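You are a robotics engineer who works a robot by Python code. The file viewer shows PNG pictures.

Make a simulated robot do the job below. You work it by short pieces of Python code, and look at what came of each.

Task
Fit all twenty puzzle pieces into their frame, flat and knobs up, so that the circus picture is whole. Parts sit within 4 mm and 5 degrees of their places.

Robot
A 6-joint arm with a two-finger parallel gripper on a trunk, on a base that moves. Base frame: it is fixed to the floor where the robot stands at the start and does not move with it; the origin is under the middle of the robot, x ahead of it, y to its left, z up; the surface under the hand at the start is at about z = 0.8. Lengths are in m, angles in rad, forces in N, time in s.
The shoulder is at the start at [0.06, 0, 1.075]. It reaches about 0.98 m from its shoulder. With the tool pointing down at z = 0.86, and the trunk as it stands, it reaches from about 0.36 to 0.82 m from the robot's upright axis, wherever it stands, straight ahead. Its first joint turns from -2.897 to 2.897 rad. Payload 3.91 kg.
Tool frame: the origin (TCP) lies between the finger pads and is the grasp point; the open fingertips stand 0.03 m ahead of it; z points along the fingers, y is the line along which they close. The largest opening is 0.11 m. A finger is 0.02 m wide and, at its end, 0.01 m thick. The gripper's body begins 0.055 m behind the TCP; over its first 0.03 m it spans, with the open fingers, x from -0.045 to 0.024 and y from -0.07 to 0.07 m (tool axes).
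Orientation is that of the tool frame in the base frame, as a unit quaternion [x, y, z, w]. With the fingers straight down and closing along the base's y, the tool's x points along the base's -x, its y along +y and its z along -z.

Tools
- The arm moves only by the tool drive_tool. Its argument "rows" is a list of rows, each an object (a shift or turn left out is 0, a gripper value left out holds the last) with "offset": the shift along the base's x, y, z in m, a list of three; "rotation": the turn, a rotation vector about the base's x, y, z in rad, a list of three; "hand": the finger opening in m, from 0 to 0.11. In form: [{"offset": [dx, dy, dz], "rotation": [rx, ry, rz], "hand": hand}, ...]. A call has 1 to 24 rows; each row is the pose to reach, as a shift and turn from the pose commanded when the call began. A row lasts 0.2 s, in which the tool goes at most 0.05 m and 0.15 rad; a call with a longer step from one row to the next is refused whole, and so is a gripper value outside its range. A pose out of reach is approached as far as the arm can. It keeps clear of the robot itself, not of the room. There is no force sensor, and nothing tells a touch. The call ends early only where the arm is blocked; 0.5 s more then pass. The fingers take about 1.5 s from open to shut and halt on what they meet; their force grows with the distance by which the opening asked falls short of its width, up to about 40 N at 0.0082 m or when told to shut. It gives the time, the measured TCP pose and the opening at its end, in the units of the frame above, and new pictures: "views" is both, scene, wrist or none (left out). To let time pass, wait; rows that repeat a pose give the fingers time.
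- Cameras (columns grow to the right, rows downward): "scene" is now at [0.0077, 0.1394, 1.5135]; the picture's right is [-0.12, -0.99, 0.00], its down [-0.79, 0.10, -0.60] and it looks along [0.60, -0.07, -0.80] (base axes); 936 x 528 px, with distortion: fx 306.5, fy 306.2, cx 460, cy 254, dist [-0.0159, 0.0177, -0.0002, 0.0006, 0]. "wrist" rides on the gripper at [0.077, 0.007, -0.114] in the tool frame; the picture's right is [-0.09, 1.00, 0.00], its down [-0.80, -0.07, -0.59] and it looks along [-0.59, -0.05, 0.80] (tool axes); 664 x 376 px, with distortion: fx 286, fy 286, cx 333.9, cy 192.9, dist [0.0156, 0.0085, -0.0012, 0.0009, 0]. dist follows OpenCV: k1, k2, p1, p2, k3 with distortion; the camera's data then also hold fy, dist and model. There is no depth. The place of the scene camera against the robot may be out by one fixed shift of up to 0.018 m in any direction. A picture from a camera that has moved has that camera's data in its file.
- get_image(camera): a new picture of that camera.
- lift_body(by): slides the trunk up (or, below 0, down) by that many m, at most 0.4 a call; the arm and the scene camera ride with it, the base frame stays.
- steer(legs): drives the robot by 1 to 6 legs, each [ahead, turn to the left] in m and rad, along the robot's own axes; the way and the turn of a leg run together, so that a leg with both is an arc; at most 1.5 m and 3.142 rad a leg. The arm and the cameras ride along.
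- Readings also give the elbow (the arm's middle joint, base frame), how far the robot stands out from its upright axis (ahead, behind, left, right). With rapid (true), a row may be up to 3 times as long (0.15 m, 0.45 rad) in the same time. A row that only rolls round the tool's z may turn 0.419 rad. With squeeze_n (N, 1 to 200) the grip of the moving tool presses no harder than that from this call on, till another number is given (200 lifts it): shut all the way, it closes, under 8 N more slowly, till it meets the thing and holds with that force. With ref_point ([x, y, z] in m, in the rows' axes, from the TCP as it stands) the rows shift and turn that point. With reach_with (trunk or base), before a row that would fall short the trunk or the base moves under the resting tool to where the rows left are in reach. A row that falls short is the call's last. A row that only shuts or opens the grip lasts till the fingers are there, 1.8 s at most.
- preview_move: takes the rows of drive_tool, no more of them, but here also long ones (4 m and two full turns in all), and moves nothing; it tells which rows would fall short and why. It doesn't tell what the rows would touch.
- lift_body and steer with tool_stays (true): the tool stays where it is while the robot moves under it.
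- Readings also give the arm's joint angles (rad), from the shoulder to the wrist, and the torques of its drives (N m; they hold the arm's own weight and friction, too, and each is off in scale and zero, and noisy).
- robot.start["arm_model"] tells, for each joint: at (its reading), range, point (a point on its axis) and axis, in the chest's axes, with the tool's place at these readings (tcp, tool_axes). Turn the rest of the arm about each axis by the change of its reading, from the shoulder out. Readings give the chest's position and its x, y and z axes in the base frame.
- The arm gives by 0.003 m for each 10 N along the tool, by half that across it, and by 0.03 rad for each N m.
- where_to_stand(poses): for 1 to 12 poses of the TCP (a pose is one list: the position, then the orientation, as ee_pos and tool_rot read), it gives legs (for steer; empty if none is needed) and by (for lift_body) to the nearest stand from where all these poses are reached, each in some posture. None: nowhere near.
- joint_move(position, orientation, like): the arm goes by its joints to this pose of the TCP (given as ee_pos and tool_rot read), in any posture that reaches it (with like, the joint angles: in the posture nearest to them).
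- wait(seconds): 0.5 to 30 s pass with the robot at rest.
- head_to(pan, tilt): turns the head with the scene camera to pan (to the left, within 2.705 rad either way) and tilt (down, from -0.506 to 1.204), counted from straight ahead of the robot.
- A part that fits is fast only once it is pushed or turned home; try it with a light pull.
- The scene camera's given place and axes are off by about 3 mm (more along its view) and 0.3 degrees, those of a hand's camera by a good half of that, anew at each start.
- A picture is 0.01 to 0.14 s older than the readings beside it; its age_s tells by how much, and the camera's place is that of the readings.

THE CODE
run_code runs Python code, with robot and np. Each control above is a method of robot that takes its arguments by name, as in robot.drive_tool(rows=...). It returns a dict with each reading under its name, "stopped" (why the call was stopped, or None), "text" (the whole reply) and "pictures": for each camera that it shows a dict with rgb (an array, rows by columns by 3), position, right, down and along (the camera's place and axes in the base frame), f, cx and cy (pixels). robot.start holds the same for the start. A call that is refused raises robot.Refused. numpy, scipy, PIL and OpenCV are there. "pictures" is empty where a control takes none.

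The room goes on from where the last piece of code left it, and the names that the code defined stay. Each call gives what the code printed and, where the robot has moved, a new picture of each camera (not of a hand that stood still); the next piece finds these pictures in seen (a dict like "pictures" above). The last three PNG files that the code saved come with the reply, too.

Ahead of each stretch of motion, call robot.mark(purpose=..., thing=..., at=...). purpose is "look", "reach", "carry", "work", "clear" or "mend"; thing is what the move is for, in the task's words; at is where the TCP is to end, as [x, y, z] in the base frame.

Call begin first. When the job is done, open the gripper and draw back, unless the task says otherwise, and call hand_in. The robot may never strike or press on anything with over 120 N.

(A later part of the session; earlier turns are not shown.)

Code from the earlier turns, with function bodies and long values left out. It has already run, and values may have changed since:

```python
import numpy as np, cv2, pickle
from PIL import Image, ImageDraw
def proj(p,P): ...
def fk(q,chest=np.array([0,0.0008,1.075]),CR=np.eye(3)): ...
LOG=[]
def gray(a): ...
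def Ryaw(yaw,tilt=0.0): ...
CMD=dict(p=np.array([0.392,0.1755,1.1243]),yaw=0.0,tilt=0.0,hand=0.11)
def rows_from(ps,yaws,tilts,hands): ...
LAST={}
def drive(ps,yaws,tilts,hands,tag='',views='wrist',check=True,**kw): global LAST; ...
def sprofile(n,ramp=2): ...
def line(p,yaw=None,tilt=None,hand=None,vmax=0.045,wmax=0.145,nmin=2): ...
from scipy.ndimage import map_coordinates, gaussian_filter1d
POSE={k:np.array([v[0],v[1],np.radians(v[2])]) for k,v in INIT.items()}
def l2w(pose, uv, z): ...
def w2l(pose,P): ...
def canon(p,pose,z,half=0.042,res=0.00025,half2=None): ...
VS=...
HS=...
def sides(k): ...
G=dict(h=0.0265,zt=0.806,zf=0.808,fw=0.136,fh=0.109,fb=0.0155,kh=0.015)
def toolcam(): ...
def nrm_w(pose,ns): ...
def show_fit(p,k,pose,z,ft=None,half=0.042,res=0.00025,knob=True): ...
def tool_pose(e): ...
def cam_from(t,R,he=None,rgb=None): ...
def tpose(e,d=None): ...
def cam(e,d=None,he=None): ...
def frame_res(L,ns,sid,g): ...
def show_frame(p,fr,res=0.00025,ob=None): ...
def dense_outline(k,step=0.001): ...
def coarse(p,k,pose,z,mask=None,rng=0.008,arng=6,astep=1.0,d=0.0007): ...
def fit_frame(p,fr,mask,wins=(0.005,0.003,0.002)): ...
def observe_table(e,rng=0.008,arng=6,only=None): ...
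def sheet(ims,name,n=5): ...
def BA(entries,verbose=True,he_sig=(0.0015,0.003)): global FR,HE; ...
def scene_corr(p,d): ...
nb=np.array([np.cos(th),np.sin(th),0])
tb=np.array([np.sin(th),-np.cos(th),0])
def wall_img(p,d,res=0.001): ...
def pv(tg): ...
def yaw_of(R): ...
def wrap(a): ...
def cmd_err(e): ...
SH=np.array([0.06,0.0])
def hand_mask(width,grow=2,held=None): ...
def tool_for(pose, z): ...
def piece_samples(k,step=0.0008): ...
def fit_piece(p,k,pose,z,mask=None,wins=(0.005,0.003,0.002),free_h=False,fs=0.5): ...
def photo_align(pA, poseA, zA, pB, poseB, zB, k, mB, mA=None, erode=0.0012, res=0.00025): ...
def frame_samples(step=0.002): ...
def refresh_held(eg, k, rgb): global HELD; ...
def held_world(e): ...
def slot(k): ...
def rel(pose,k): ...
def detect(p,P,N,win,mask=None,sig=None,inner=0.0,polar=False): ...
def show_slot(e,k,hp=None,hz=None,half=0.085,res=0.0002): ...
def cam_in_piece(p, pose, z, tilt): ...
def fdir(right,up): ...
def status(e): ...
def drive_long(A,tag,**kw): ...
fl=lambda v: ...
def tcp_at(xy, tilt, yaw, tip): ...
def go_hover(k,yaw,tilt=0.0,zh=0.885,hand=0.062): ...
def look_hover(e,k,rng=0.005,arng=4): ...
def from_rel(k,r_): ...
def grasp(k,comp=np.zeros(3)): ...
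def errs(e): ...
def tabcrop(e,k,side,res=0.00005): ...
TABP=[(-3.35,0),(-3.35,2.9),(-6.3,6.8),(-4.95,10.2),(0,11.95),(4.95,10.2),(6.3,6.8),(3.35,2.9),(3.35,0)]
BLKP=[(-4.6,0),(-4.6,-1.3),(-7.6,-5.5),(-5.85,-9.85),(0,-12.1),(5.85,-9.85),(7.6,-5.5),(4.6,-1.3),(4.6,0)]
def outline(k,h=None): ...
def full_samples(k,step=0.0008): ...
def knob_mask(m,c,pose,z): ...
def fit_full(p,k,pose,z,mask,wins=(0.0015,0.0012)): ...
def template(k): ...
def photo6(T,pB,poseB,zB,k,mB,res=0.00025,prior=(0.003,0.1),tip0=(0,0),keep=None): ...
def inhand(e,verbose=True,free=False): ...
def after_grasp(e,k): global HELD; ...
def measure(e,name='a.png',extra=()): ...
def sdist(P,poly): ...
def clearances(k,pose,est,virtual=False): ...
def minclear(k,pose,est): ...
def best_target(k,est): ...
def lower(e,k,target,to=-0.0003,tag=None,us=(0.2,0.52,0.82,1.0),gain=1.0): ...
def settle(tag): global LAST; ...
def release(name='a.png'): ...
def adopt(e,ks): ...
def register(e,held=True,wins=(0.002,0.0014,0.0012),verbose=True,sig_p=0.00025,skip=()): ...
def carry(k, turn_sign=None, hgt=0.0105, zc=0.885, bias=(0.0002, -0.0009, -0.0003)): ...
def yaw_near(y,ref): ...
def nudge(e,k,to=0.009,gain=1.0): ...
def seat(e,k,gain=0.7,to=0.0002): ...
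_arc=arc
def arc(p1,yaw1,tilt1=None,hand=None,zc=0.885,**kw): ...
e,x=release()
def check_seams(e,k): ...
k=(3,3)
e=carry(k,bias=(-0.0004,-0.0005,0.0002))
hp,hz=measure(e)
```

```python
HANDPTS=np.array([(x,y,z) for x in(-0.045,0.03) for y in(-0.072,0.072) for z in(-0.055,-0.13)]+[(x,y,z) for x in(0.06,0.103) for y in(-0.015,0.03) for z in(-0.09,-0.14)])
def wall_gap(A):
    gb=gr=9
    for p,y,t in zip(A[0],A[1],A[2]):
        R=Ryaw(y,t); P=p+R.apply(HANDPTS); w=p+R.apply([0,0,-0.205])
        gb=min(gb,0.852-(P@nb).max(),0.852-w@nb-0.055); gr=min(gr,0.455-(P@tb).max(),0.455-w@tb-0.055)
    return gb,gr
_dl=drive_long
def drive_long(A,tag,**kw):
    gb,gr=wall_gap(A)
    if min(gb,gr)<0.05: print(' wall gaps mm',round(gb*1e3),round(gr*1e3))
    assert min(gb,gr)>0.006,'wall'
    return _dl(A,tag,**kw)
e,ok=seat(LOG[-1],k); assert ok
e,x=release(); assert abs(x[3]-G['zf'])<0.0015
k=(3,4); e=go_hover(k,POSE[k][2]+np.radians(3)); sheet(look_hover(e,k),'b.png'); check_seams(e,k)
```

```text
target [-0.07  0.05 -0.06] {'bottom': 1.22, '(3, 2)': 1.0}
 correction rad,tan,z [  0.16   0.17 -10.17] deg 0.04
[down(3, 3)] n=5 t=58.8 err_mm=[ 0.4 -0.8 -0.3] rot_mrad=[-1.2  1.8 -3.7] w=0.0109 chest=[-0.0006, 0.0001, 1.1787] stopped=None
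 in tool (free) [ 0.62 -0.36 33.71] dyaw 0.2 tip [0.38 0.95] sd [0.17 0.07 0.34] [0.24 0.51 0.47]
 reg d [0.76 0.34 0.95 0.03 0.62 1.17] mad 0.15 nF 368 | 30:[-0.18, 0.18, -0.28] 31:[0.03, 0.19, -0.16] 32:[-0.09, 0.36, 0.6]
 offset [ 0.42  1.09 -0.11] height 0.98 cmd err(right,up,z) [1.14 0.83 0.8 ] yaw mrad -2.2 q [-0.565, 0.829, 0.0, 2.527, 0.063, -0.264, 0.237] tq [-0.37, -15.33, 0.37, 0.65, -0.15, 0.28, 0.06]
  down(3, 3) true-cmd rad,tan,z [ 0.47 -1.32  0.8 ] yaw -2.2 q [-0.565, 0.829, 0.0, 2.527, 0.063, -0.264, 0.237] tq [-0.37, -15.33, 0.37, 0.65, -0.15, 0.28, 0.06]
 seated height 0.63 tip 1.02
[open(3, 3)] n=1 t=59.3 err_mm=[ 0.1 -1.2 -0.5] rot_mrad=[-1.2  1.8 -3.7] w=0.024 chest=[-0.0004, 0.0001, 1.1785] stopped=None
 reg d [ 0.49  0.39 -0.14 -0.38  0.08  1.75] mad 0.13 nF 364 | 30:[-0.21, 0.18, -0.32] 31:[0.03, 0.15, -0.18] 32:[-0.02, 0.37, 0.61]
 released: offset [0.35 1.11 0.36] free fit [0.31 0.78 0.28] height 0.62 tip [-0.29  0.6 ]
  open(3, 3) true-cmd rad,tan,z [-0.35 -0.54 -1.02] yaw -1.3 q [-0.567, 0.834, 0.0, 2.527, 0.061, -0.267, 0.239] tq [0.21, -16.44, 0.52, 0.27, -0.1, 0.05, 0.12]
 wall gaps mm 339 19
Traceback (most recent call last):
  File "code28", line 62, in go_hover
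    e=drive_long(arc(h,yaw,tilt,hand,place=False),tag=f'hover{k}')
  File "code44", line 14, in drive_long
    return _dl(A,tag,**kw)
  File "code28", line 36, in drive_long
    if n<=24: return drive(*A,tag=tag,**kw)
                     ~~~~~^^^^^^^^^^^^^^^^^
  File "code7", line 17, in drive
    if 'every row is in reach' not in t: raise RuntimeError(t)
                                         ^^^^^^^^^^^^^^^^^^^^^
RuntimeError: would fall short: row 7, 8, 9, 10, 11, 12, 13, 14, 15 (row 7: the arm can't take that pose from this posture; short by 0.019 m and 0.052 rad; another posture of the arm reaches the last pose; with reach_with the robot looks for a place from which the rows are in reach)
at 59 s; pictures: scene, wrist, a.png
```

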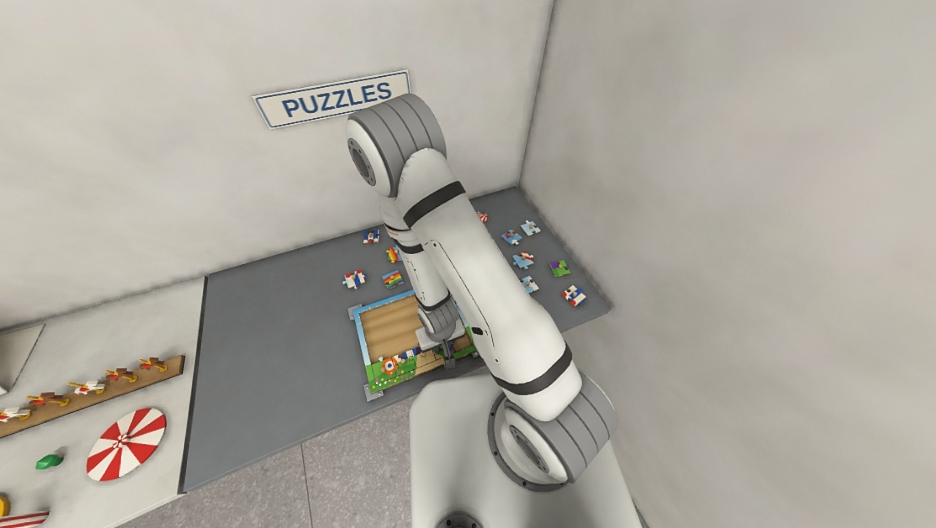

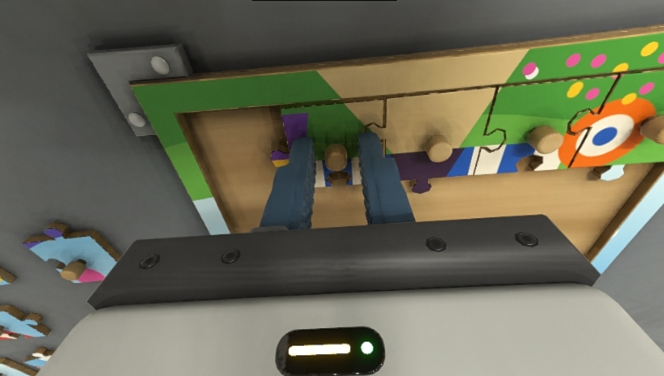

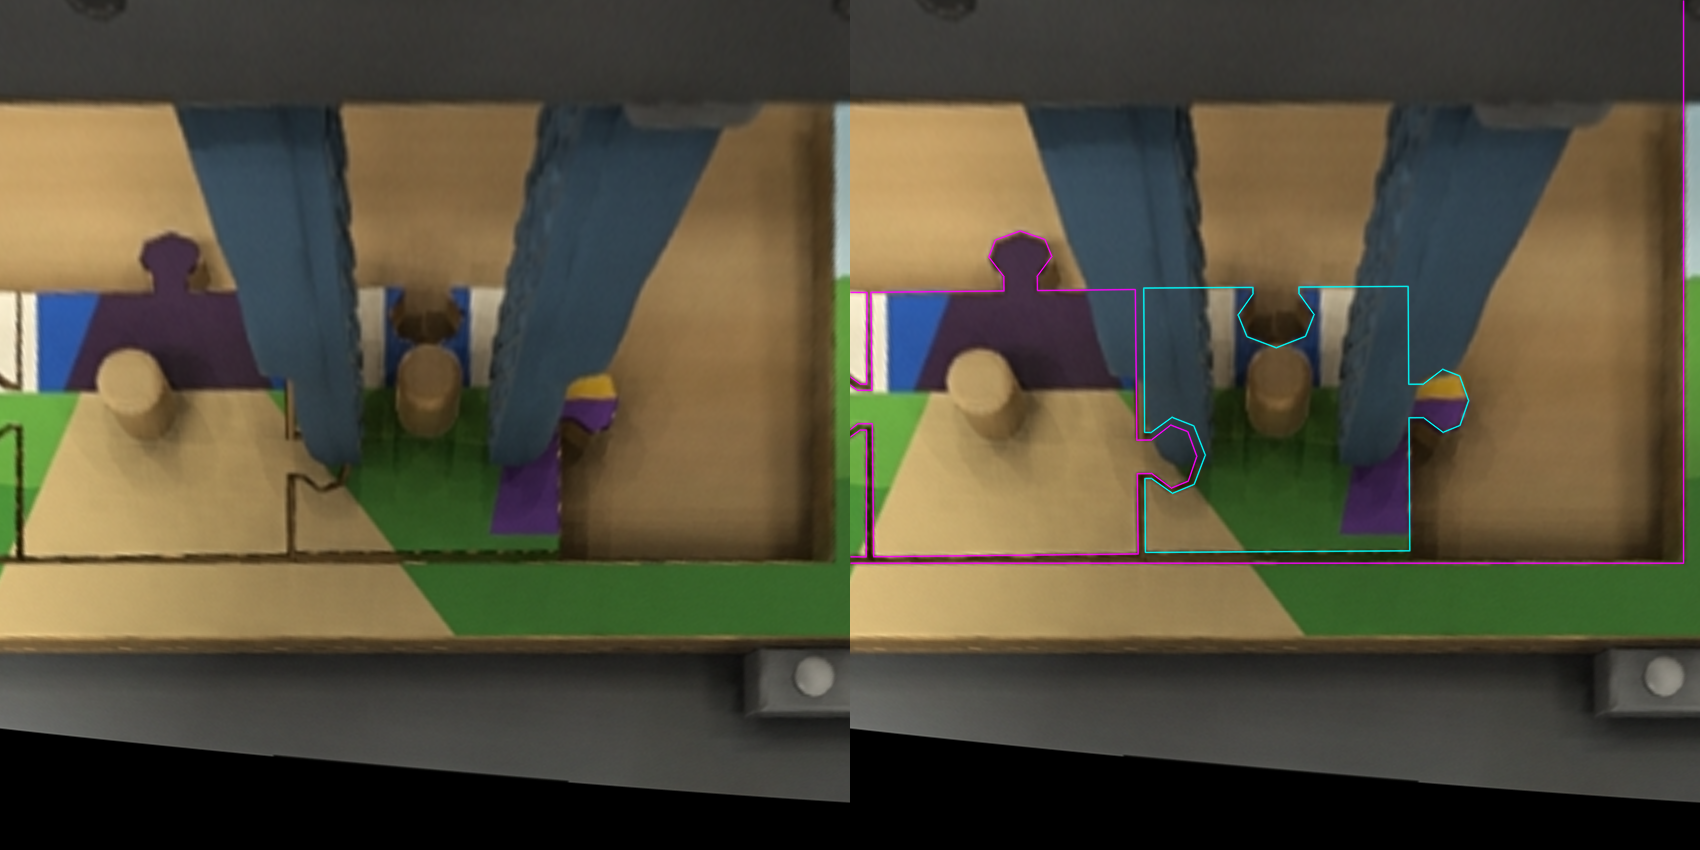

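```python
def arc(p1,yaw1,tilt1=None,hand=None,zc=0.885,**kw):
    t0=CMD['tilt']; t1=t0 if tilt1 is None else tilt1
    A=list(_arc(p1,yaw1,t0,hand,zc,**kw)); n=len(A[0])
    if t1!=t0:
        A=list(_arc(p1,yaw1,t0,hand,zc,**dict(kw,wmax=0.135))); n=len(A[0])
        out=np.interp(np.arange(n),[0,1,2,3],[0.8,0.4,0,0] if abs(t0)<0.1 else [0.9,0.65,0.35,0]); inn=np.interp(np.arange(n),[n*0.45,n-2],[0,1])
        A[2]=list(t0*out+t1*inn)
    for p,y,t in list(zip(A[0],A[1],A[2]))[:-1]:
        w=p-Ryaw(y,t).apply([0,0,0.205]); r_=np.linalg.norm(w[:2]-SH)
        p[2]=min(p[2],np.interp(r_,[0.277,0.29,0.31],[0.8775,0.886,0.95]))
    return A
k=(3,4); e=go_hover(k,POSE[k][2]+np.radians(3)); sheet(look_hover(e,k),'b.png'); check_seams(e,k); print(e['r']['joint angles'])
```

```text
wall gaps mm 339 19
[hover(3, 4)] n=15 t=62.9 err_mm=[0.6 2.1 3.5] rot_mrad=[ 1.1  4.3 -0.3] w=0.0618 chest=[-0.0004, 0.0002, 1.1786] stopped=None
  hover(3, 4) (2, 0) [ 703.4 -200. ] 19.0 mad 0.1 [0, 35, 41, 32] sc 81 ppm 1.83
  hover(3, 4) (2, 3) [ 418.9 -261.3] 119.9 mad 0.12 [38, 42, 44, 44] sc 75 ppm 1.37
  hover(3, 4) (3, 4) [ 523.3 -250.4] -83.6 mad 0.15 [41, 61, 55, 41] sc 55 ppm 1.46
 seams (model, seen) [(7.0, 7.0), (3.5, 3.5)]
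[0.496, 0.866, 0.0, 1.817, 0.002, 0.461, 0.908]
at 63 s; pictures: scene, wrist, b.png
```

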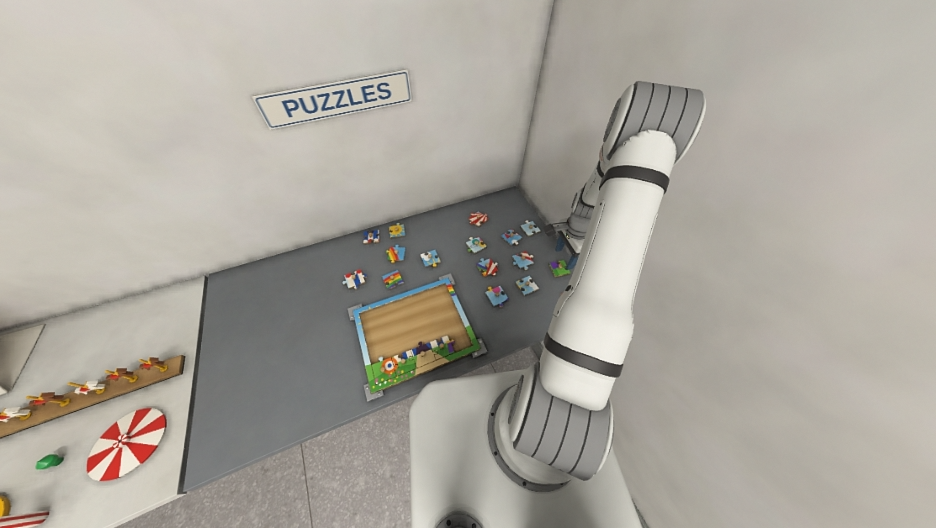

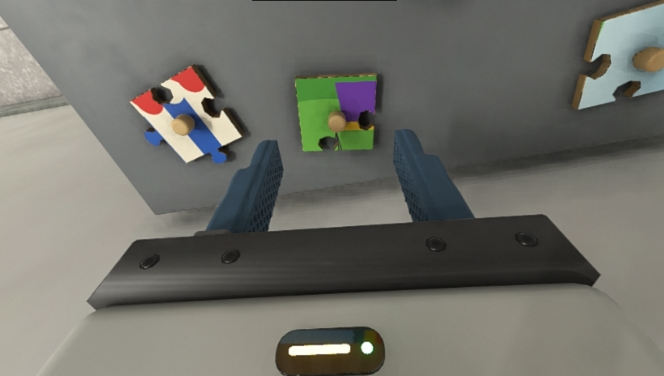

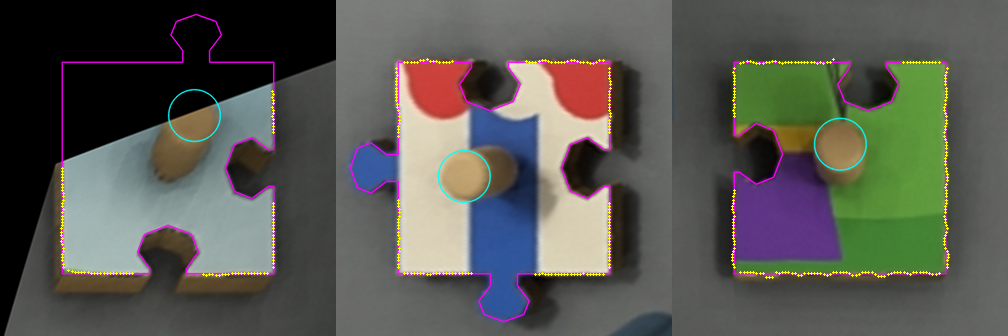

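```python
print(LAST['text'])
e=settle('hover(3, 4)b'); print(LAST['text'])
t,R,pts=fk(e['r']['joint angles'],np.array(e['r']['chest position'])); print('fk-cmd',(t-CMD['p'])*1e3,'joint points to wall',0.455-pts@tb)
S=robot.get_image(camera='scene')['pictures']['scene']
Image.fromarray(S['rgb'][130:330,500:680]).resize((1080,1200),Image.LANCZOS).save('a.png')
sheet(look_hover(e,k),'b.png')
```

```text
time: 62.9
ee_pos: [0.5237, -0.2495, 0.8893]
tool_rot: [0.646, 0.763, -0.001, -0.002]
width: 0.0618
joint angles: [0.496, 0.866, 0.0, 1.817, 0.002, 0.461, 0.908]
joint torques: [-0.05, -22.42, 0.29, -5.66, -0.1, 0.18, 0.11]
elbow: [0.3483, -0.1553, 1.4067]
joints allow a turn about the tool's z of: [2.094, -3.84]
trunk travel left (down, up): [-0.602, 0.008]
robot x, y, heading: [-0.0001, -0.0022, -0.004]
stands out: [0.583, 0.26, 0.263, 0.306]
chest position: [-0.0004, 0.0002, 1.1786]
chest axes: [[1.0, 0.0, -0.0002], [0.0, 1.0, -0.0001], [0.0002, 0.0001, 1.0]]
head pan, tilt: [-0.126, 0.927]
[hover(3, 4)b] t=63.4 err_mm=[0.7 2.2 3.3] rot_mrad=[ 1.1  4.3 -0.3]
time: 63.4
ee_pos: [0.5238, -0.2494, 0.8891]
tool_rot: [0.646, 0.763, -0.001, -0.002]
width: 0.0618
joint angles: [0.496, 0.866, 0.0, 1.817, 0.002, 0.459, 0.908]
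joint torques: [0.05, -22.74, 0.41, -5.81, 0.04, 0.09, 0.07]
elbow: [0.3481, -0.1564, 1.4079]
trunk travel left (down, up): [-0.602, 0.008]
robot x, y, heading: [-0.0001, -0.0022, -0.004]
stands out: [0.583, 0.26, 0.263, 0.306]
chest position: [-0.0003, 0.0001, 1.1786]
chest axes: [[1.0, 0.0, -0.0002], [0.0, 1.0, 0.0], [0.0002, 0.0, 1.0]]
head pan, tilt: [-0.126, 0.927]
fk-cmd [-0.13629892  1.13048331  3.27967193] joint points to wall [0.43934323 0.43943809 0.37622821 0.21189931 0.15225695 0.07523686 0.07530972]
  hover(3, 4)b (2, 0) [ 703.7 -200.7] 18.7 mad 0.08 [0, 36, 42, 32] sc 81 ppm 1.82
  hover(3, 4)b (2, 3) [ 418.4 -261.4] 119.8 mad 0.14 [35, 42, 44, 44] sc 77 ppm 1.37
  hover(3, 4)b (3, 4) [ 522.8 -250.8] -83.6 mad 0.16 [42, 60, 53, 41] sc 58 ppm 1.46
at 63 s; pictures: scene, wrist, a.png, b.png
```

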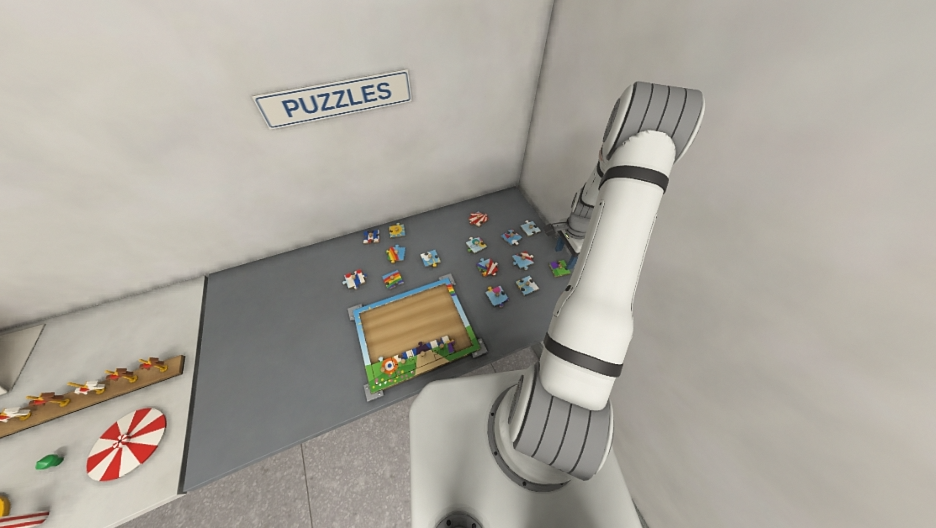

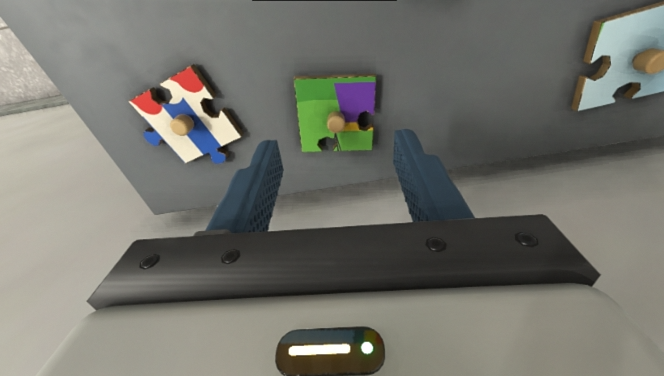

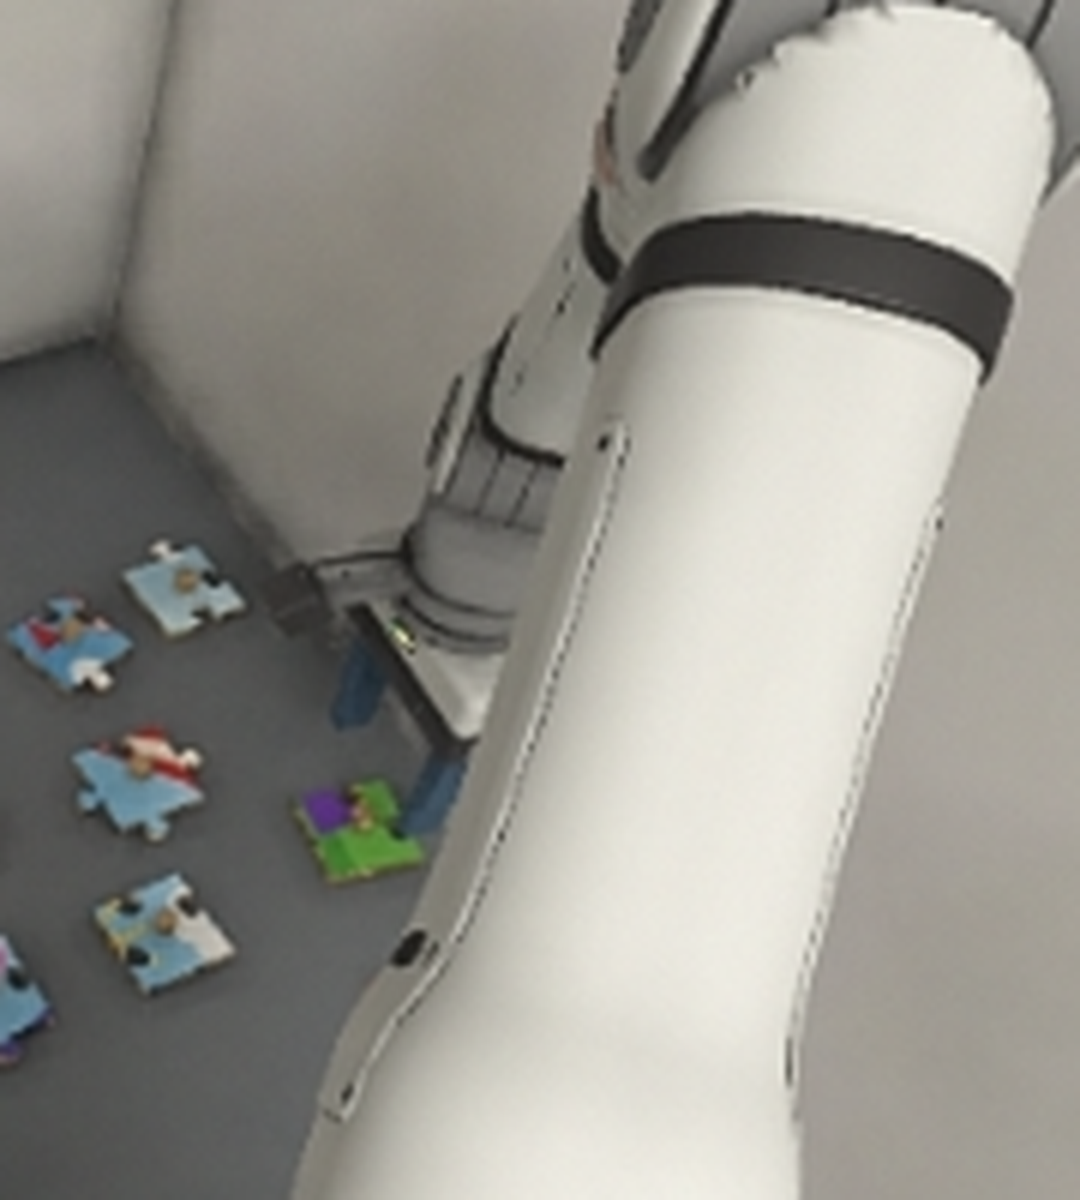

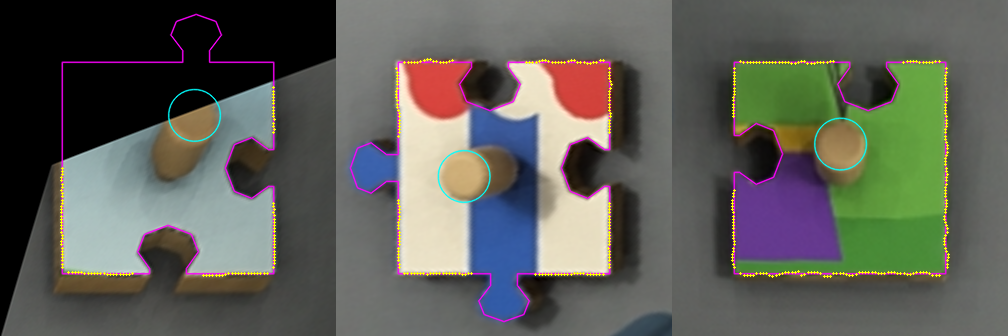

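```python
ZB=1.1786-(1.185-0.005)
def rebase(r):
    global ZB
    zb=r['chest position'][2]-(1.185-r['trunk travel left (down, up)'][1])
    if abs(zb-ZB)>0.0006: print(' trunk offset change mm',round((zb-ZB)*1e3,1)); CMD['p']=CMD['p']+[0,0,zb-ZB]; ZB=zb
_drive=drive
def drive(*a,**kw):
    e=_drive(*a,**kw); rebase(LAST); e['cmd']=dict(CMD); return e
rebase(LAST)
e=LOG[-1]; k=(3,4); adopt(e,[(3,4),(2,3),(2,0)])
e=grasp(k); im=after_grasp(e,k); errs(e)
assert 0.009<e['r']['width']<0.013
e=carry(k,bias=(-0.0004,-0.0005,0.0002)); hp,hz=measure(e); print(minclear(k,hp,e['reg']['est']),LAST['trunk travel left (down, up)'])
```

```text
trunk offset change mm 3.0
[grasp(3, 4)] n=6 t=66.0 err_mm=[ 0.9 -1.6 -3.7] rot_mrad=[ 1.3  1.5 -0.3] w=0.0108 chest=[-0.0004, 0.0001, 1.1786] stopped=None
 in tool (free) [ 1.52 -0.31 30.95] dyaw 0.05 tip [-0.43  0.52] sd [0.05 0.17 0.36] [0.14 0.42 0.54]
 in tool [ 1.42 -0.32 31.02] dyaw -0.0 tip [-0.07  0.1 ] sd [0.04 0.11 0.28] [0.11 0.2  0.21]
 grasp: width 0.0108 moved [ 0.18 -0.64] -0.14 z-zt -0.15
  grasp(3, 4) true-cmd rad,tan,z [ 1.58 -1.42 -3.63] yaw -0.5 q [0.501, 0.972, 0.0, 1.78, 0.007, 0.391, 0.899] tq [-0.2, -22.63, 0.39, -5.39, 0.07, 0.1, 0.01]
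 wall gaps mm 339 20
[over(3, 4)] n=16 t=69.7 err_mm=[ 0.  -1.3 -3.4] rot_mrad=[-1.6 -2.3 -2.2] w=0.0108 chest=[-0.0005, 0.0001, 1.1786] stopped=None
[rest(3, 4)] t=70.2 err_mm=[ 0.  -1.2 -3.8] rot_mrad=[-1.6 -2.3 -2.2]
 in tool (free) [ 1.58 -0.25 30.87] dyaw 0.2 tip [-1.07  0.29] sd [0.06 0.17 0.36] [0.19 0.43 0.67]
 in tool [ 1.46 -0.26 31.02] dyaw 0.02 tip [-0.08  0.08] sd [0.06 0.12 0.28] [0.15 0.2  0.22]
 reg d [ 0.3  -0.05  0.37  0.1  -0.16  1.77] mad 0.14 nF 231 | 31:[-0.14, 0.14, -0.15] 32:[-0.15, 0.36, 0.7] 33:[0.45, 1.14, -0.11]
 offset [ 0.65  0.39 -0.06] height 6.46 cmd err(right,up,z) [ 1.19  0.01 -3.84] yaw mrad -1.5 q [-0.367, 0.815, 0.0, 2.529, 0.009, -0.204, 0.035] tq [-0.07, -16.73, 0.22, 0.32, 0.01, 0.07, 0.05]
  rest(3, 4) true-cmd rad,tan,z [-0.11 -1.18 -3.84] yaw -1.5 q [-0.367, 0.815, 0.0, 2.529, 0.009, -0.204, 0.035] tq [-0.07, -16.73, 0.22, 0.32, 0.01, 0.07, 0.05]
{'bottom': 1.56, 'right': 0.52, '(3, 3)': 0.46} [-0.602, 0.008]
at 70 s; pictures: scene, wrist, a.png
```

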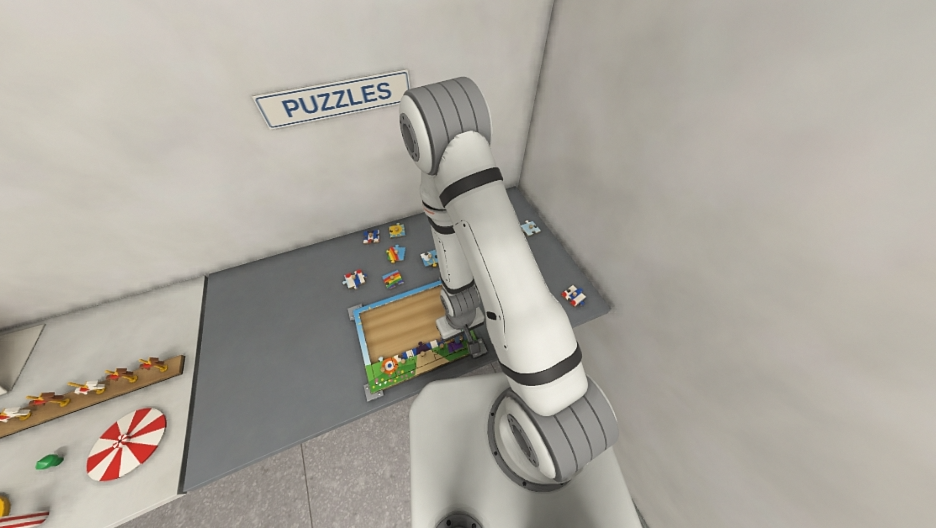

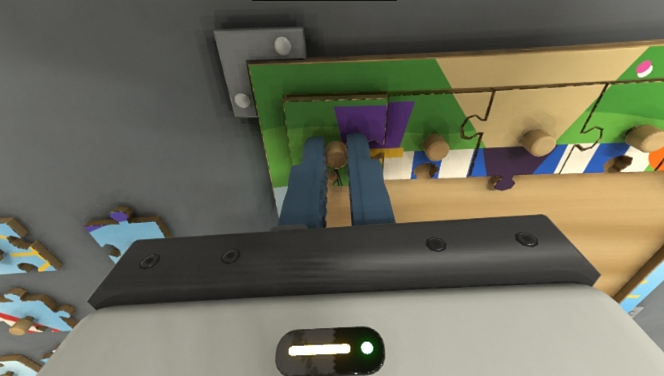

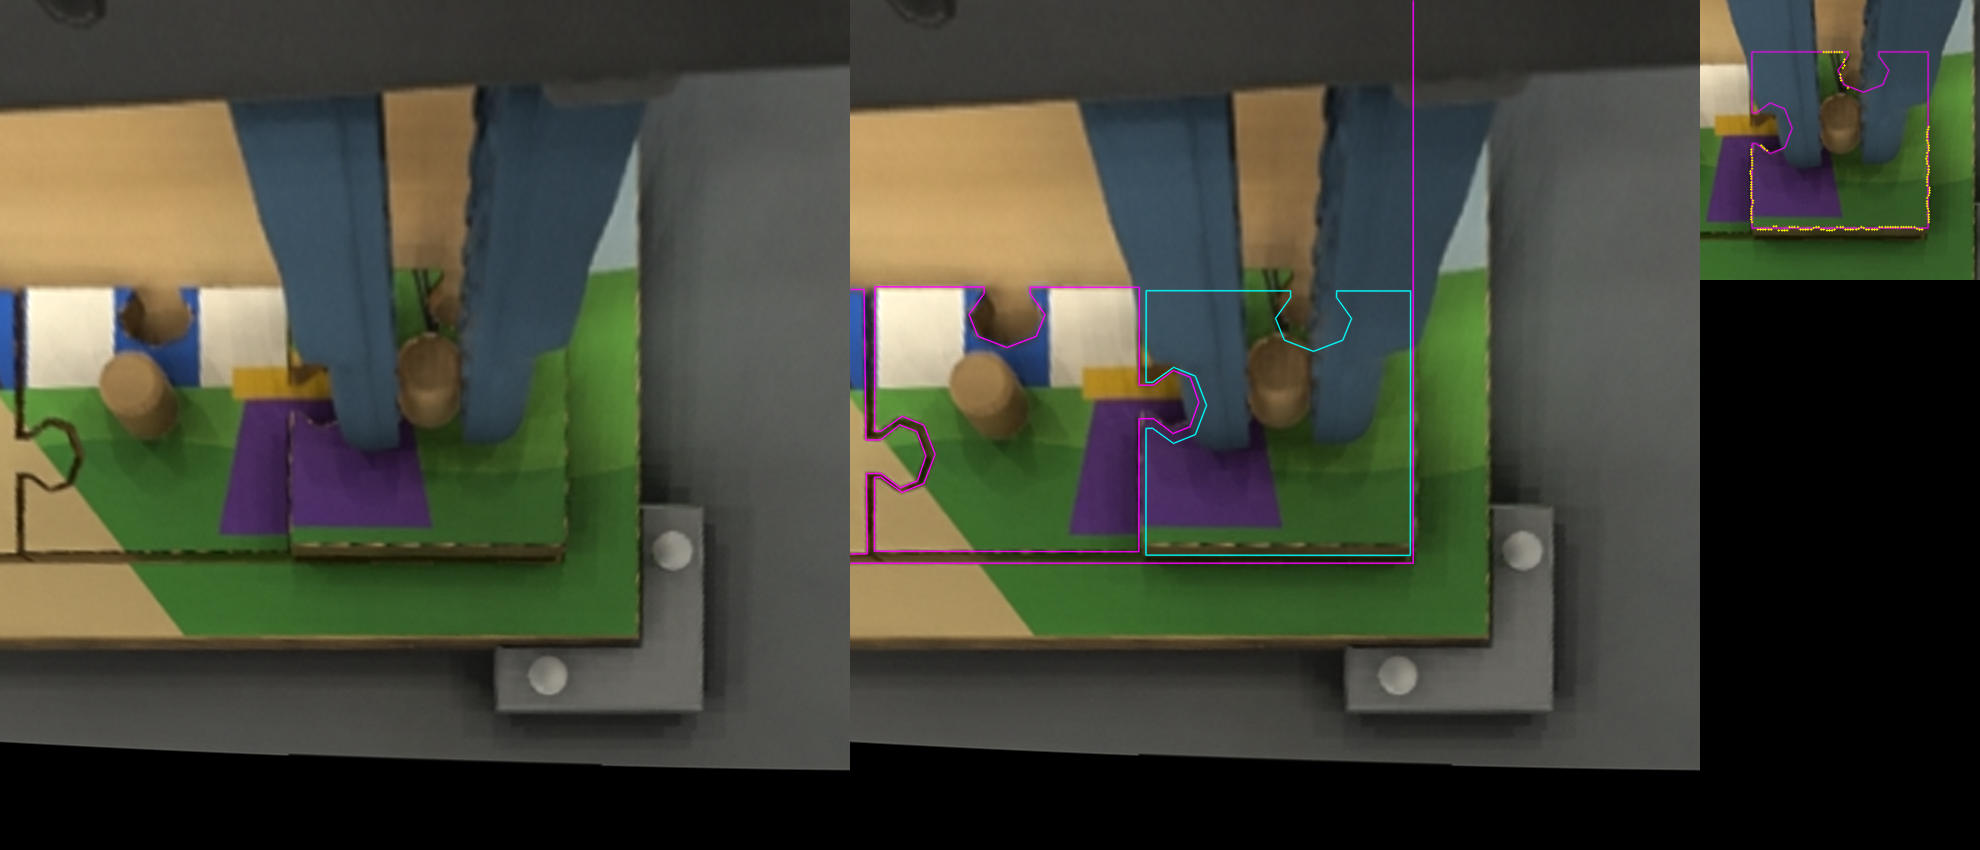

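```python
drive=_drive; CMD['p']=CMD['p']-[0,0,0.003]; LOG[-1]['cmd']=dict(CMD)
e,ok=seat(LOG[-1],k,gain=0.8,to=0.0012)
```

```text
target [ 0.21  0.48 -0.41] {'bottom': 1.48, 'right': 0.8, '(3, 3)': 0.64}
 correction rad,tan,z [ 0.11  0.34 -5.26] deg -0.28
[down(3, 4)] n=5 t=71.4 err_mm=[0.3 0.1 0.9] rot_mrad=[-3.3 -4.6  0.8] w=0.0108 chest=[-0.0004, 0.0001, 1.1786] stopped=None
 in tool (free) [ 1.55 -0.31 30.96] dyaw 0.09 tip [-0.56  0.23] sd [0.06 0.17 0.36] [0.19 0.43 0.67]
 reg d [ 0.35 -0.47  0.39  0.72 -0.16  1.41] mad 0.1 nF 217 | 31:[-0.12, 0.22, -0.05] 32:[-0.16, 0.44, 0.73] 33:[0.29, 1.3, 0.07]
 offset [-0.12  1.32 -0.07] height 2.91 cmd err(right,up,z) [0.76 0.81 0.87] yaw mrad 3.2 q [-0.368, 0.829, 0.0, 2.52, 0.009, -0.209, 0.038] tq [-0.45, -16.21, 0.23, -0.37, -0.09, 0.02, 0.07]
  down(3, 4) true-cmd rad,tan,z [ 0.73 -0.83  0.87] yaw 3.2 q [-0.368, 0.829, 0.0, 2.52, 0.009, -0.209, 0.038] tq [-0.45, -16.21, 0.23, -0.37, -0.09, 0.02, 0.07]
 seated height 2.97 tip 0.61
at 71 s; pictures: scene, wrist, a.png
```

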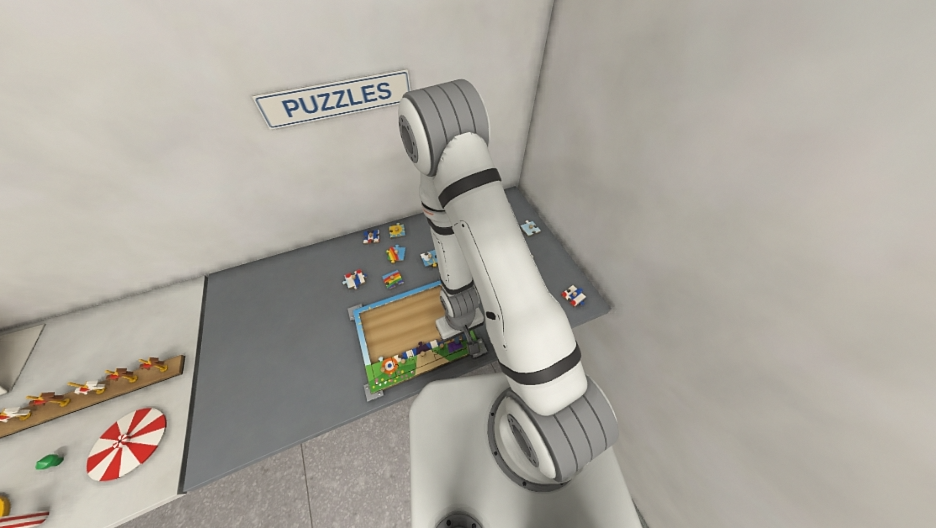

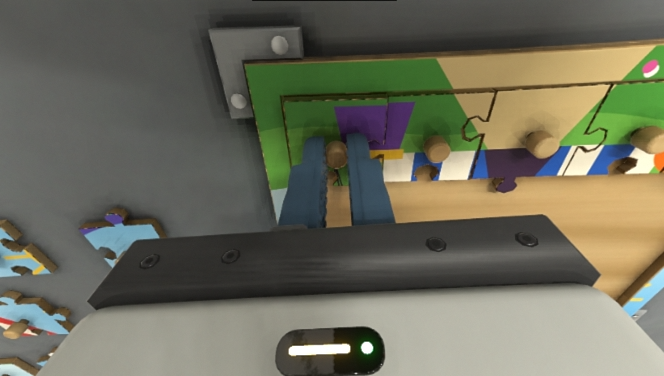

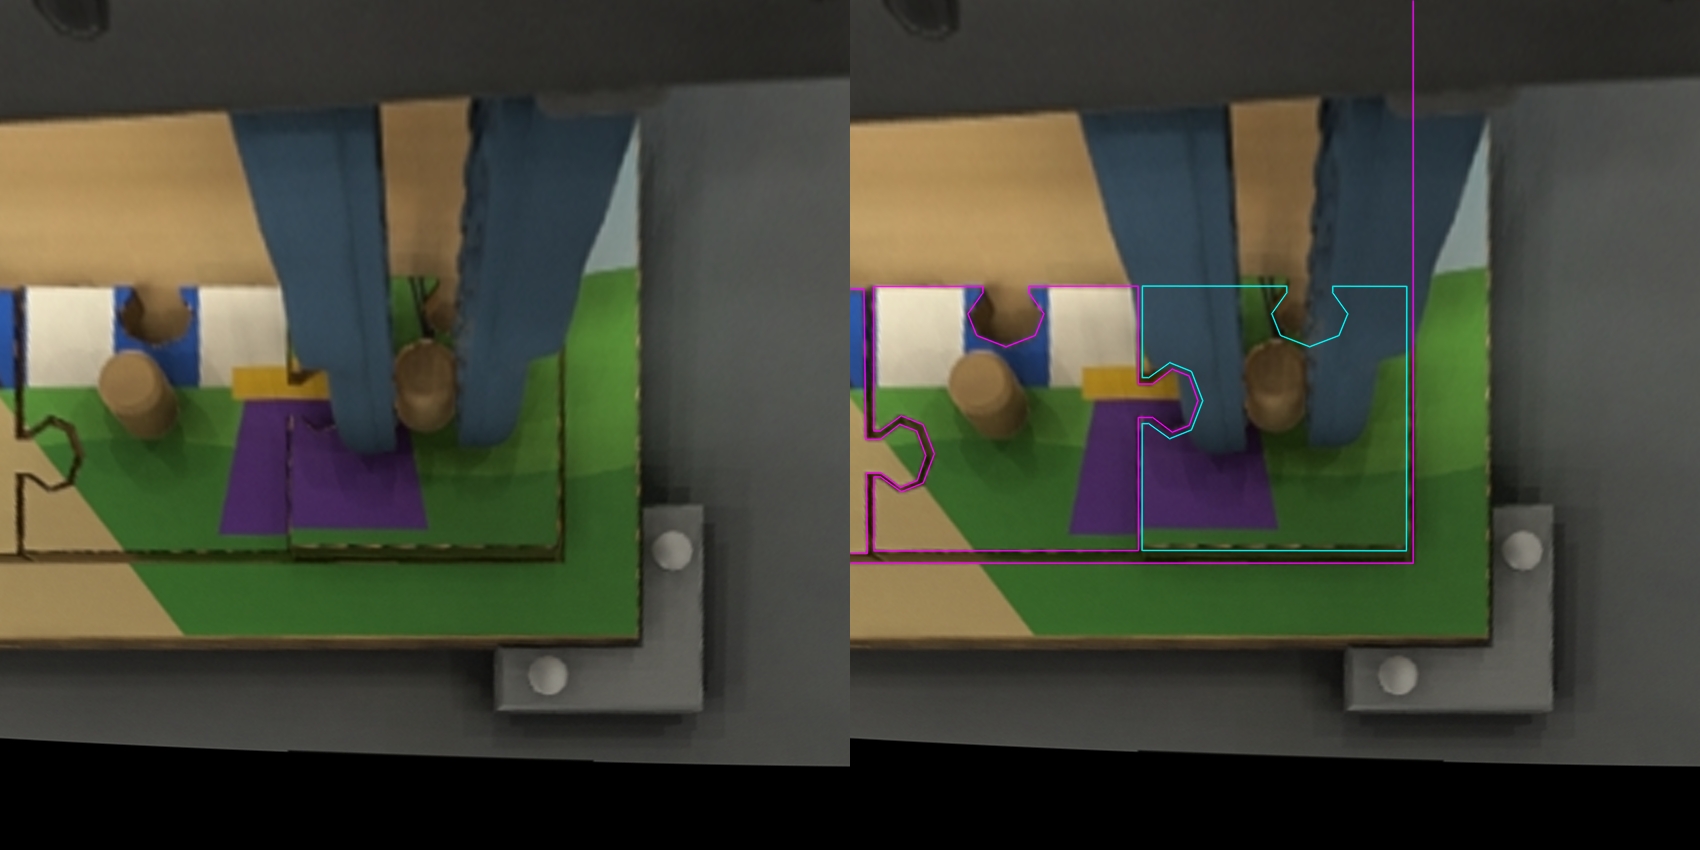

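```python
e=settle('rest3(3, 4)'); hp,hz=measure(e); print(minclear(k,hp,e['reg']['est']))
```

```text
[rest3(3, 4)] t=71.9 err_mm=[0.2 0.2 0.9] rot_mrad=[-3.3 -4.6  0.8]
 in tool (free) [ 1.72 -0.33 30.57] dyaw 0.02 tip [-0.25  0.59] sd [0.06 0.18 0.38] [0.19 0.43 0.67]
 in tool [ 1.56 -0.34 30.85] dyaw -0.02 tip [-0.03  0.1 ] sd [0.06 0.12 0.29] [0.15 0.2  0.22]
 reg d [ 0.53 -0.4   0.02 -0.03  0.11  1.01] mad 0.11 nF 213 | 31:[-0.11, 0.24, -0.13] 32:[-0.15, 0.44, 0.71] 33:[0.28, 1.3, 0.07]
 offset [-0.17  1.29 -0.11] height 2.7 cmd err(right,up,z) [0.6  0.89 0.49] yaw mrad 2.9 q [-0.368, 0.829, 0.0, 2.522, 0.009, -0.209, 0.038] tq [-0.03, -16.74, 0.26, 0.06, 0.02, 0.07, 0.02]
  rest3(3, 4) true-cmd rad,tan,z [ 0.83 -0.69  0.49] yaw 2.9 q [-0.368, 0.829, 0.0, 2.522, 0.009, -0.209, 0.038] tq [-0.03, -16.74, 0.26, 0.06, 0.02, 0.07, 0.02]
{'bottom': 2.43, 'right': 1.31, '(3, 3)': 0.66}
at 72 s; pictures: scene, wrist, a.png
```

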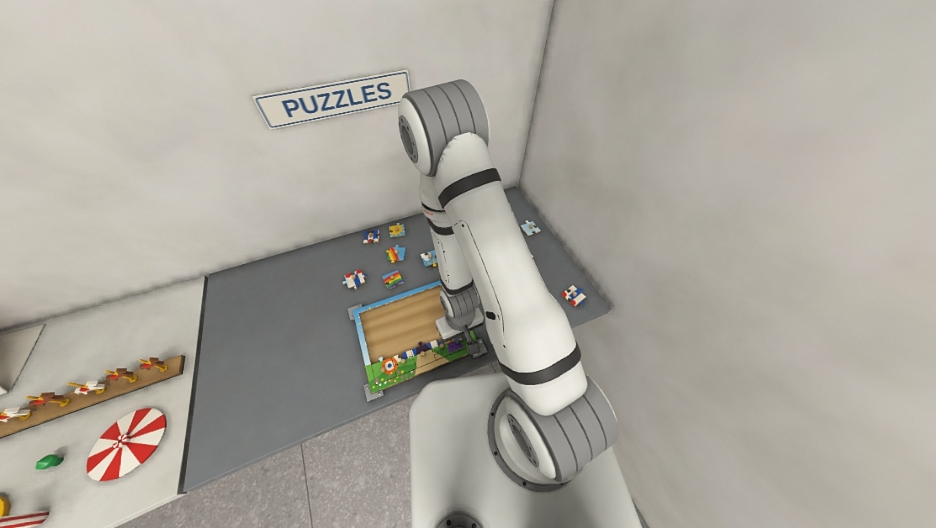

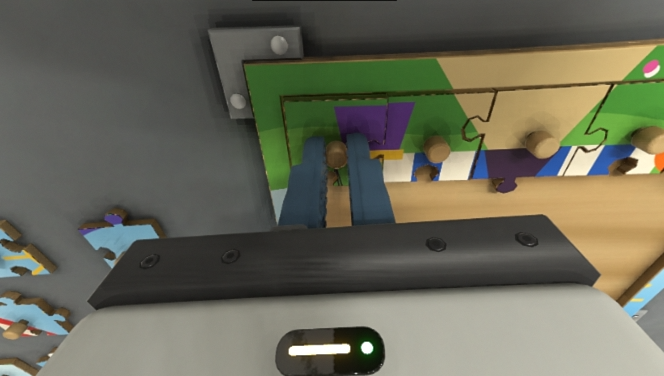

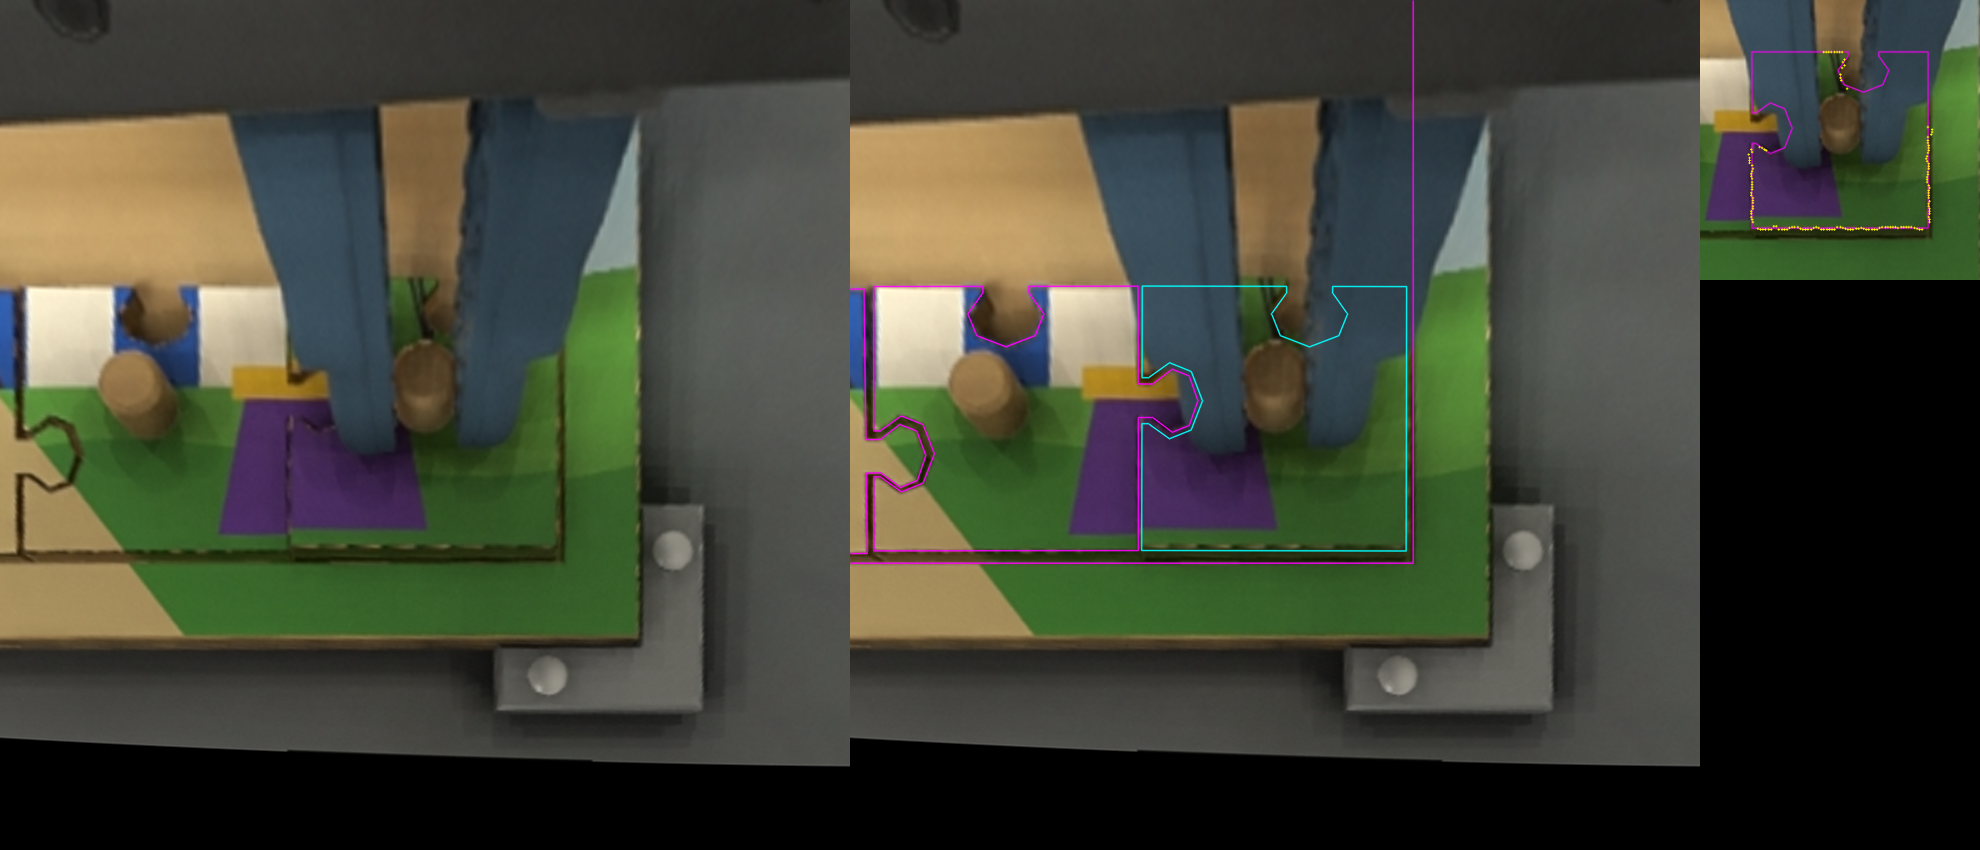

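```python
e=lower(LOG[-1],k,from_rel(k,[0.15,0.45,0.0]),to=0.0008,us=(0.6,1.0),tag='home(3, 4)')
register(e); status(e); errs(e)
e,x=release(); print(x[3]-G['zf'])
```

```text
correction rad,tan,z [-0.87 -0.23 -1.9 ] deg 0.11
[home(3, 4)] n=2 t=72.4 err_mm=[ 1.3 -1.1 -0.5] rot_mrad=[-1.7 -2.3 -1.2] w=0.0108 chest=[-0.0005, 0.0001, 1.1786] stopped=None
 reg d [ 0.09  0.74  0.87  1.15 -0.3   2.88] mad 0.1 nF 206 | 31:[-0.1, 0.29, -0.08] 32:[-0.1, 0.42, 0.72] 33:[0.27, 1.34, -0.26]
 offset [ 0.34  0.54 -0.09] height 0.68 cmd err(right,up,z) [0.83 1.   0.37] yaw mrad 1.3 q [-0.367, 0.836, 0.0, 2.52, 0.005, -0.216, 0.038] tq [0.41, -17.12, 0.13, -0.07, -0.01, 0.1, 0.09]
  home(3, 4) true-cmd rad,tan,z [ 0.91 -0.93  0.37] yaw 1.3 q [-0.367, 0.836, 0.0, 2.52, 0.005, -0.216, 0.038] tq [0.41, -17.12, 0.13, -0.07, -0.01, 0.1, 0.09]
[open(3, 4)] n=1 t=73.2 err_mm=[ 1.5 -1.  -0.8] rot_mrad=[-1.7 -2.3 -1.2] w=0.0237 chest=[-0.0005, 0.0002, 1.1786] stopped=None
 reg d [0.1  0.63 0.93 0.81 0.08 2.82] mad 0.12 nF 195 | 31:[-0.05, 0.25, -0.12] 32:[-0.1, 0.42, 0.71] 33:[0.23, 1.33, -0.26]
 released: offset [ 0.36  0.84 -0.29] free fit [ 0.36  0.91 -0.04] height -0.19 tip [ 1.33 -0.04]
  open(3, 4) true-cmd rad,tan,z [ 1.09 -1.04  0.17] yaw 1.2 q [-0.367, 0.836, 0.0, 2.52, 0.005, -0.216, 0.038] tq [-0.29, -16.34, 0.43, 0.5, 0.02, 0.06, 0.03]
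-0.0001892567100002518
at 73 s; pictures: scene, wrist, a.png
```

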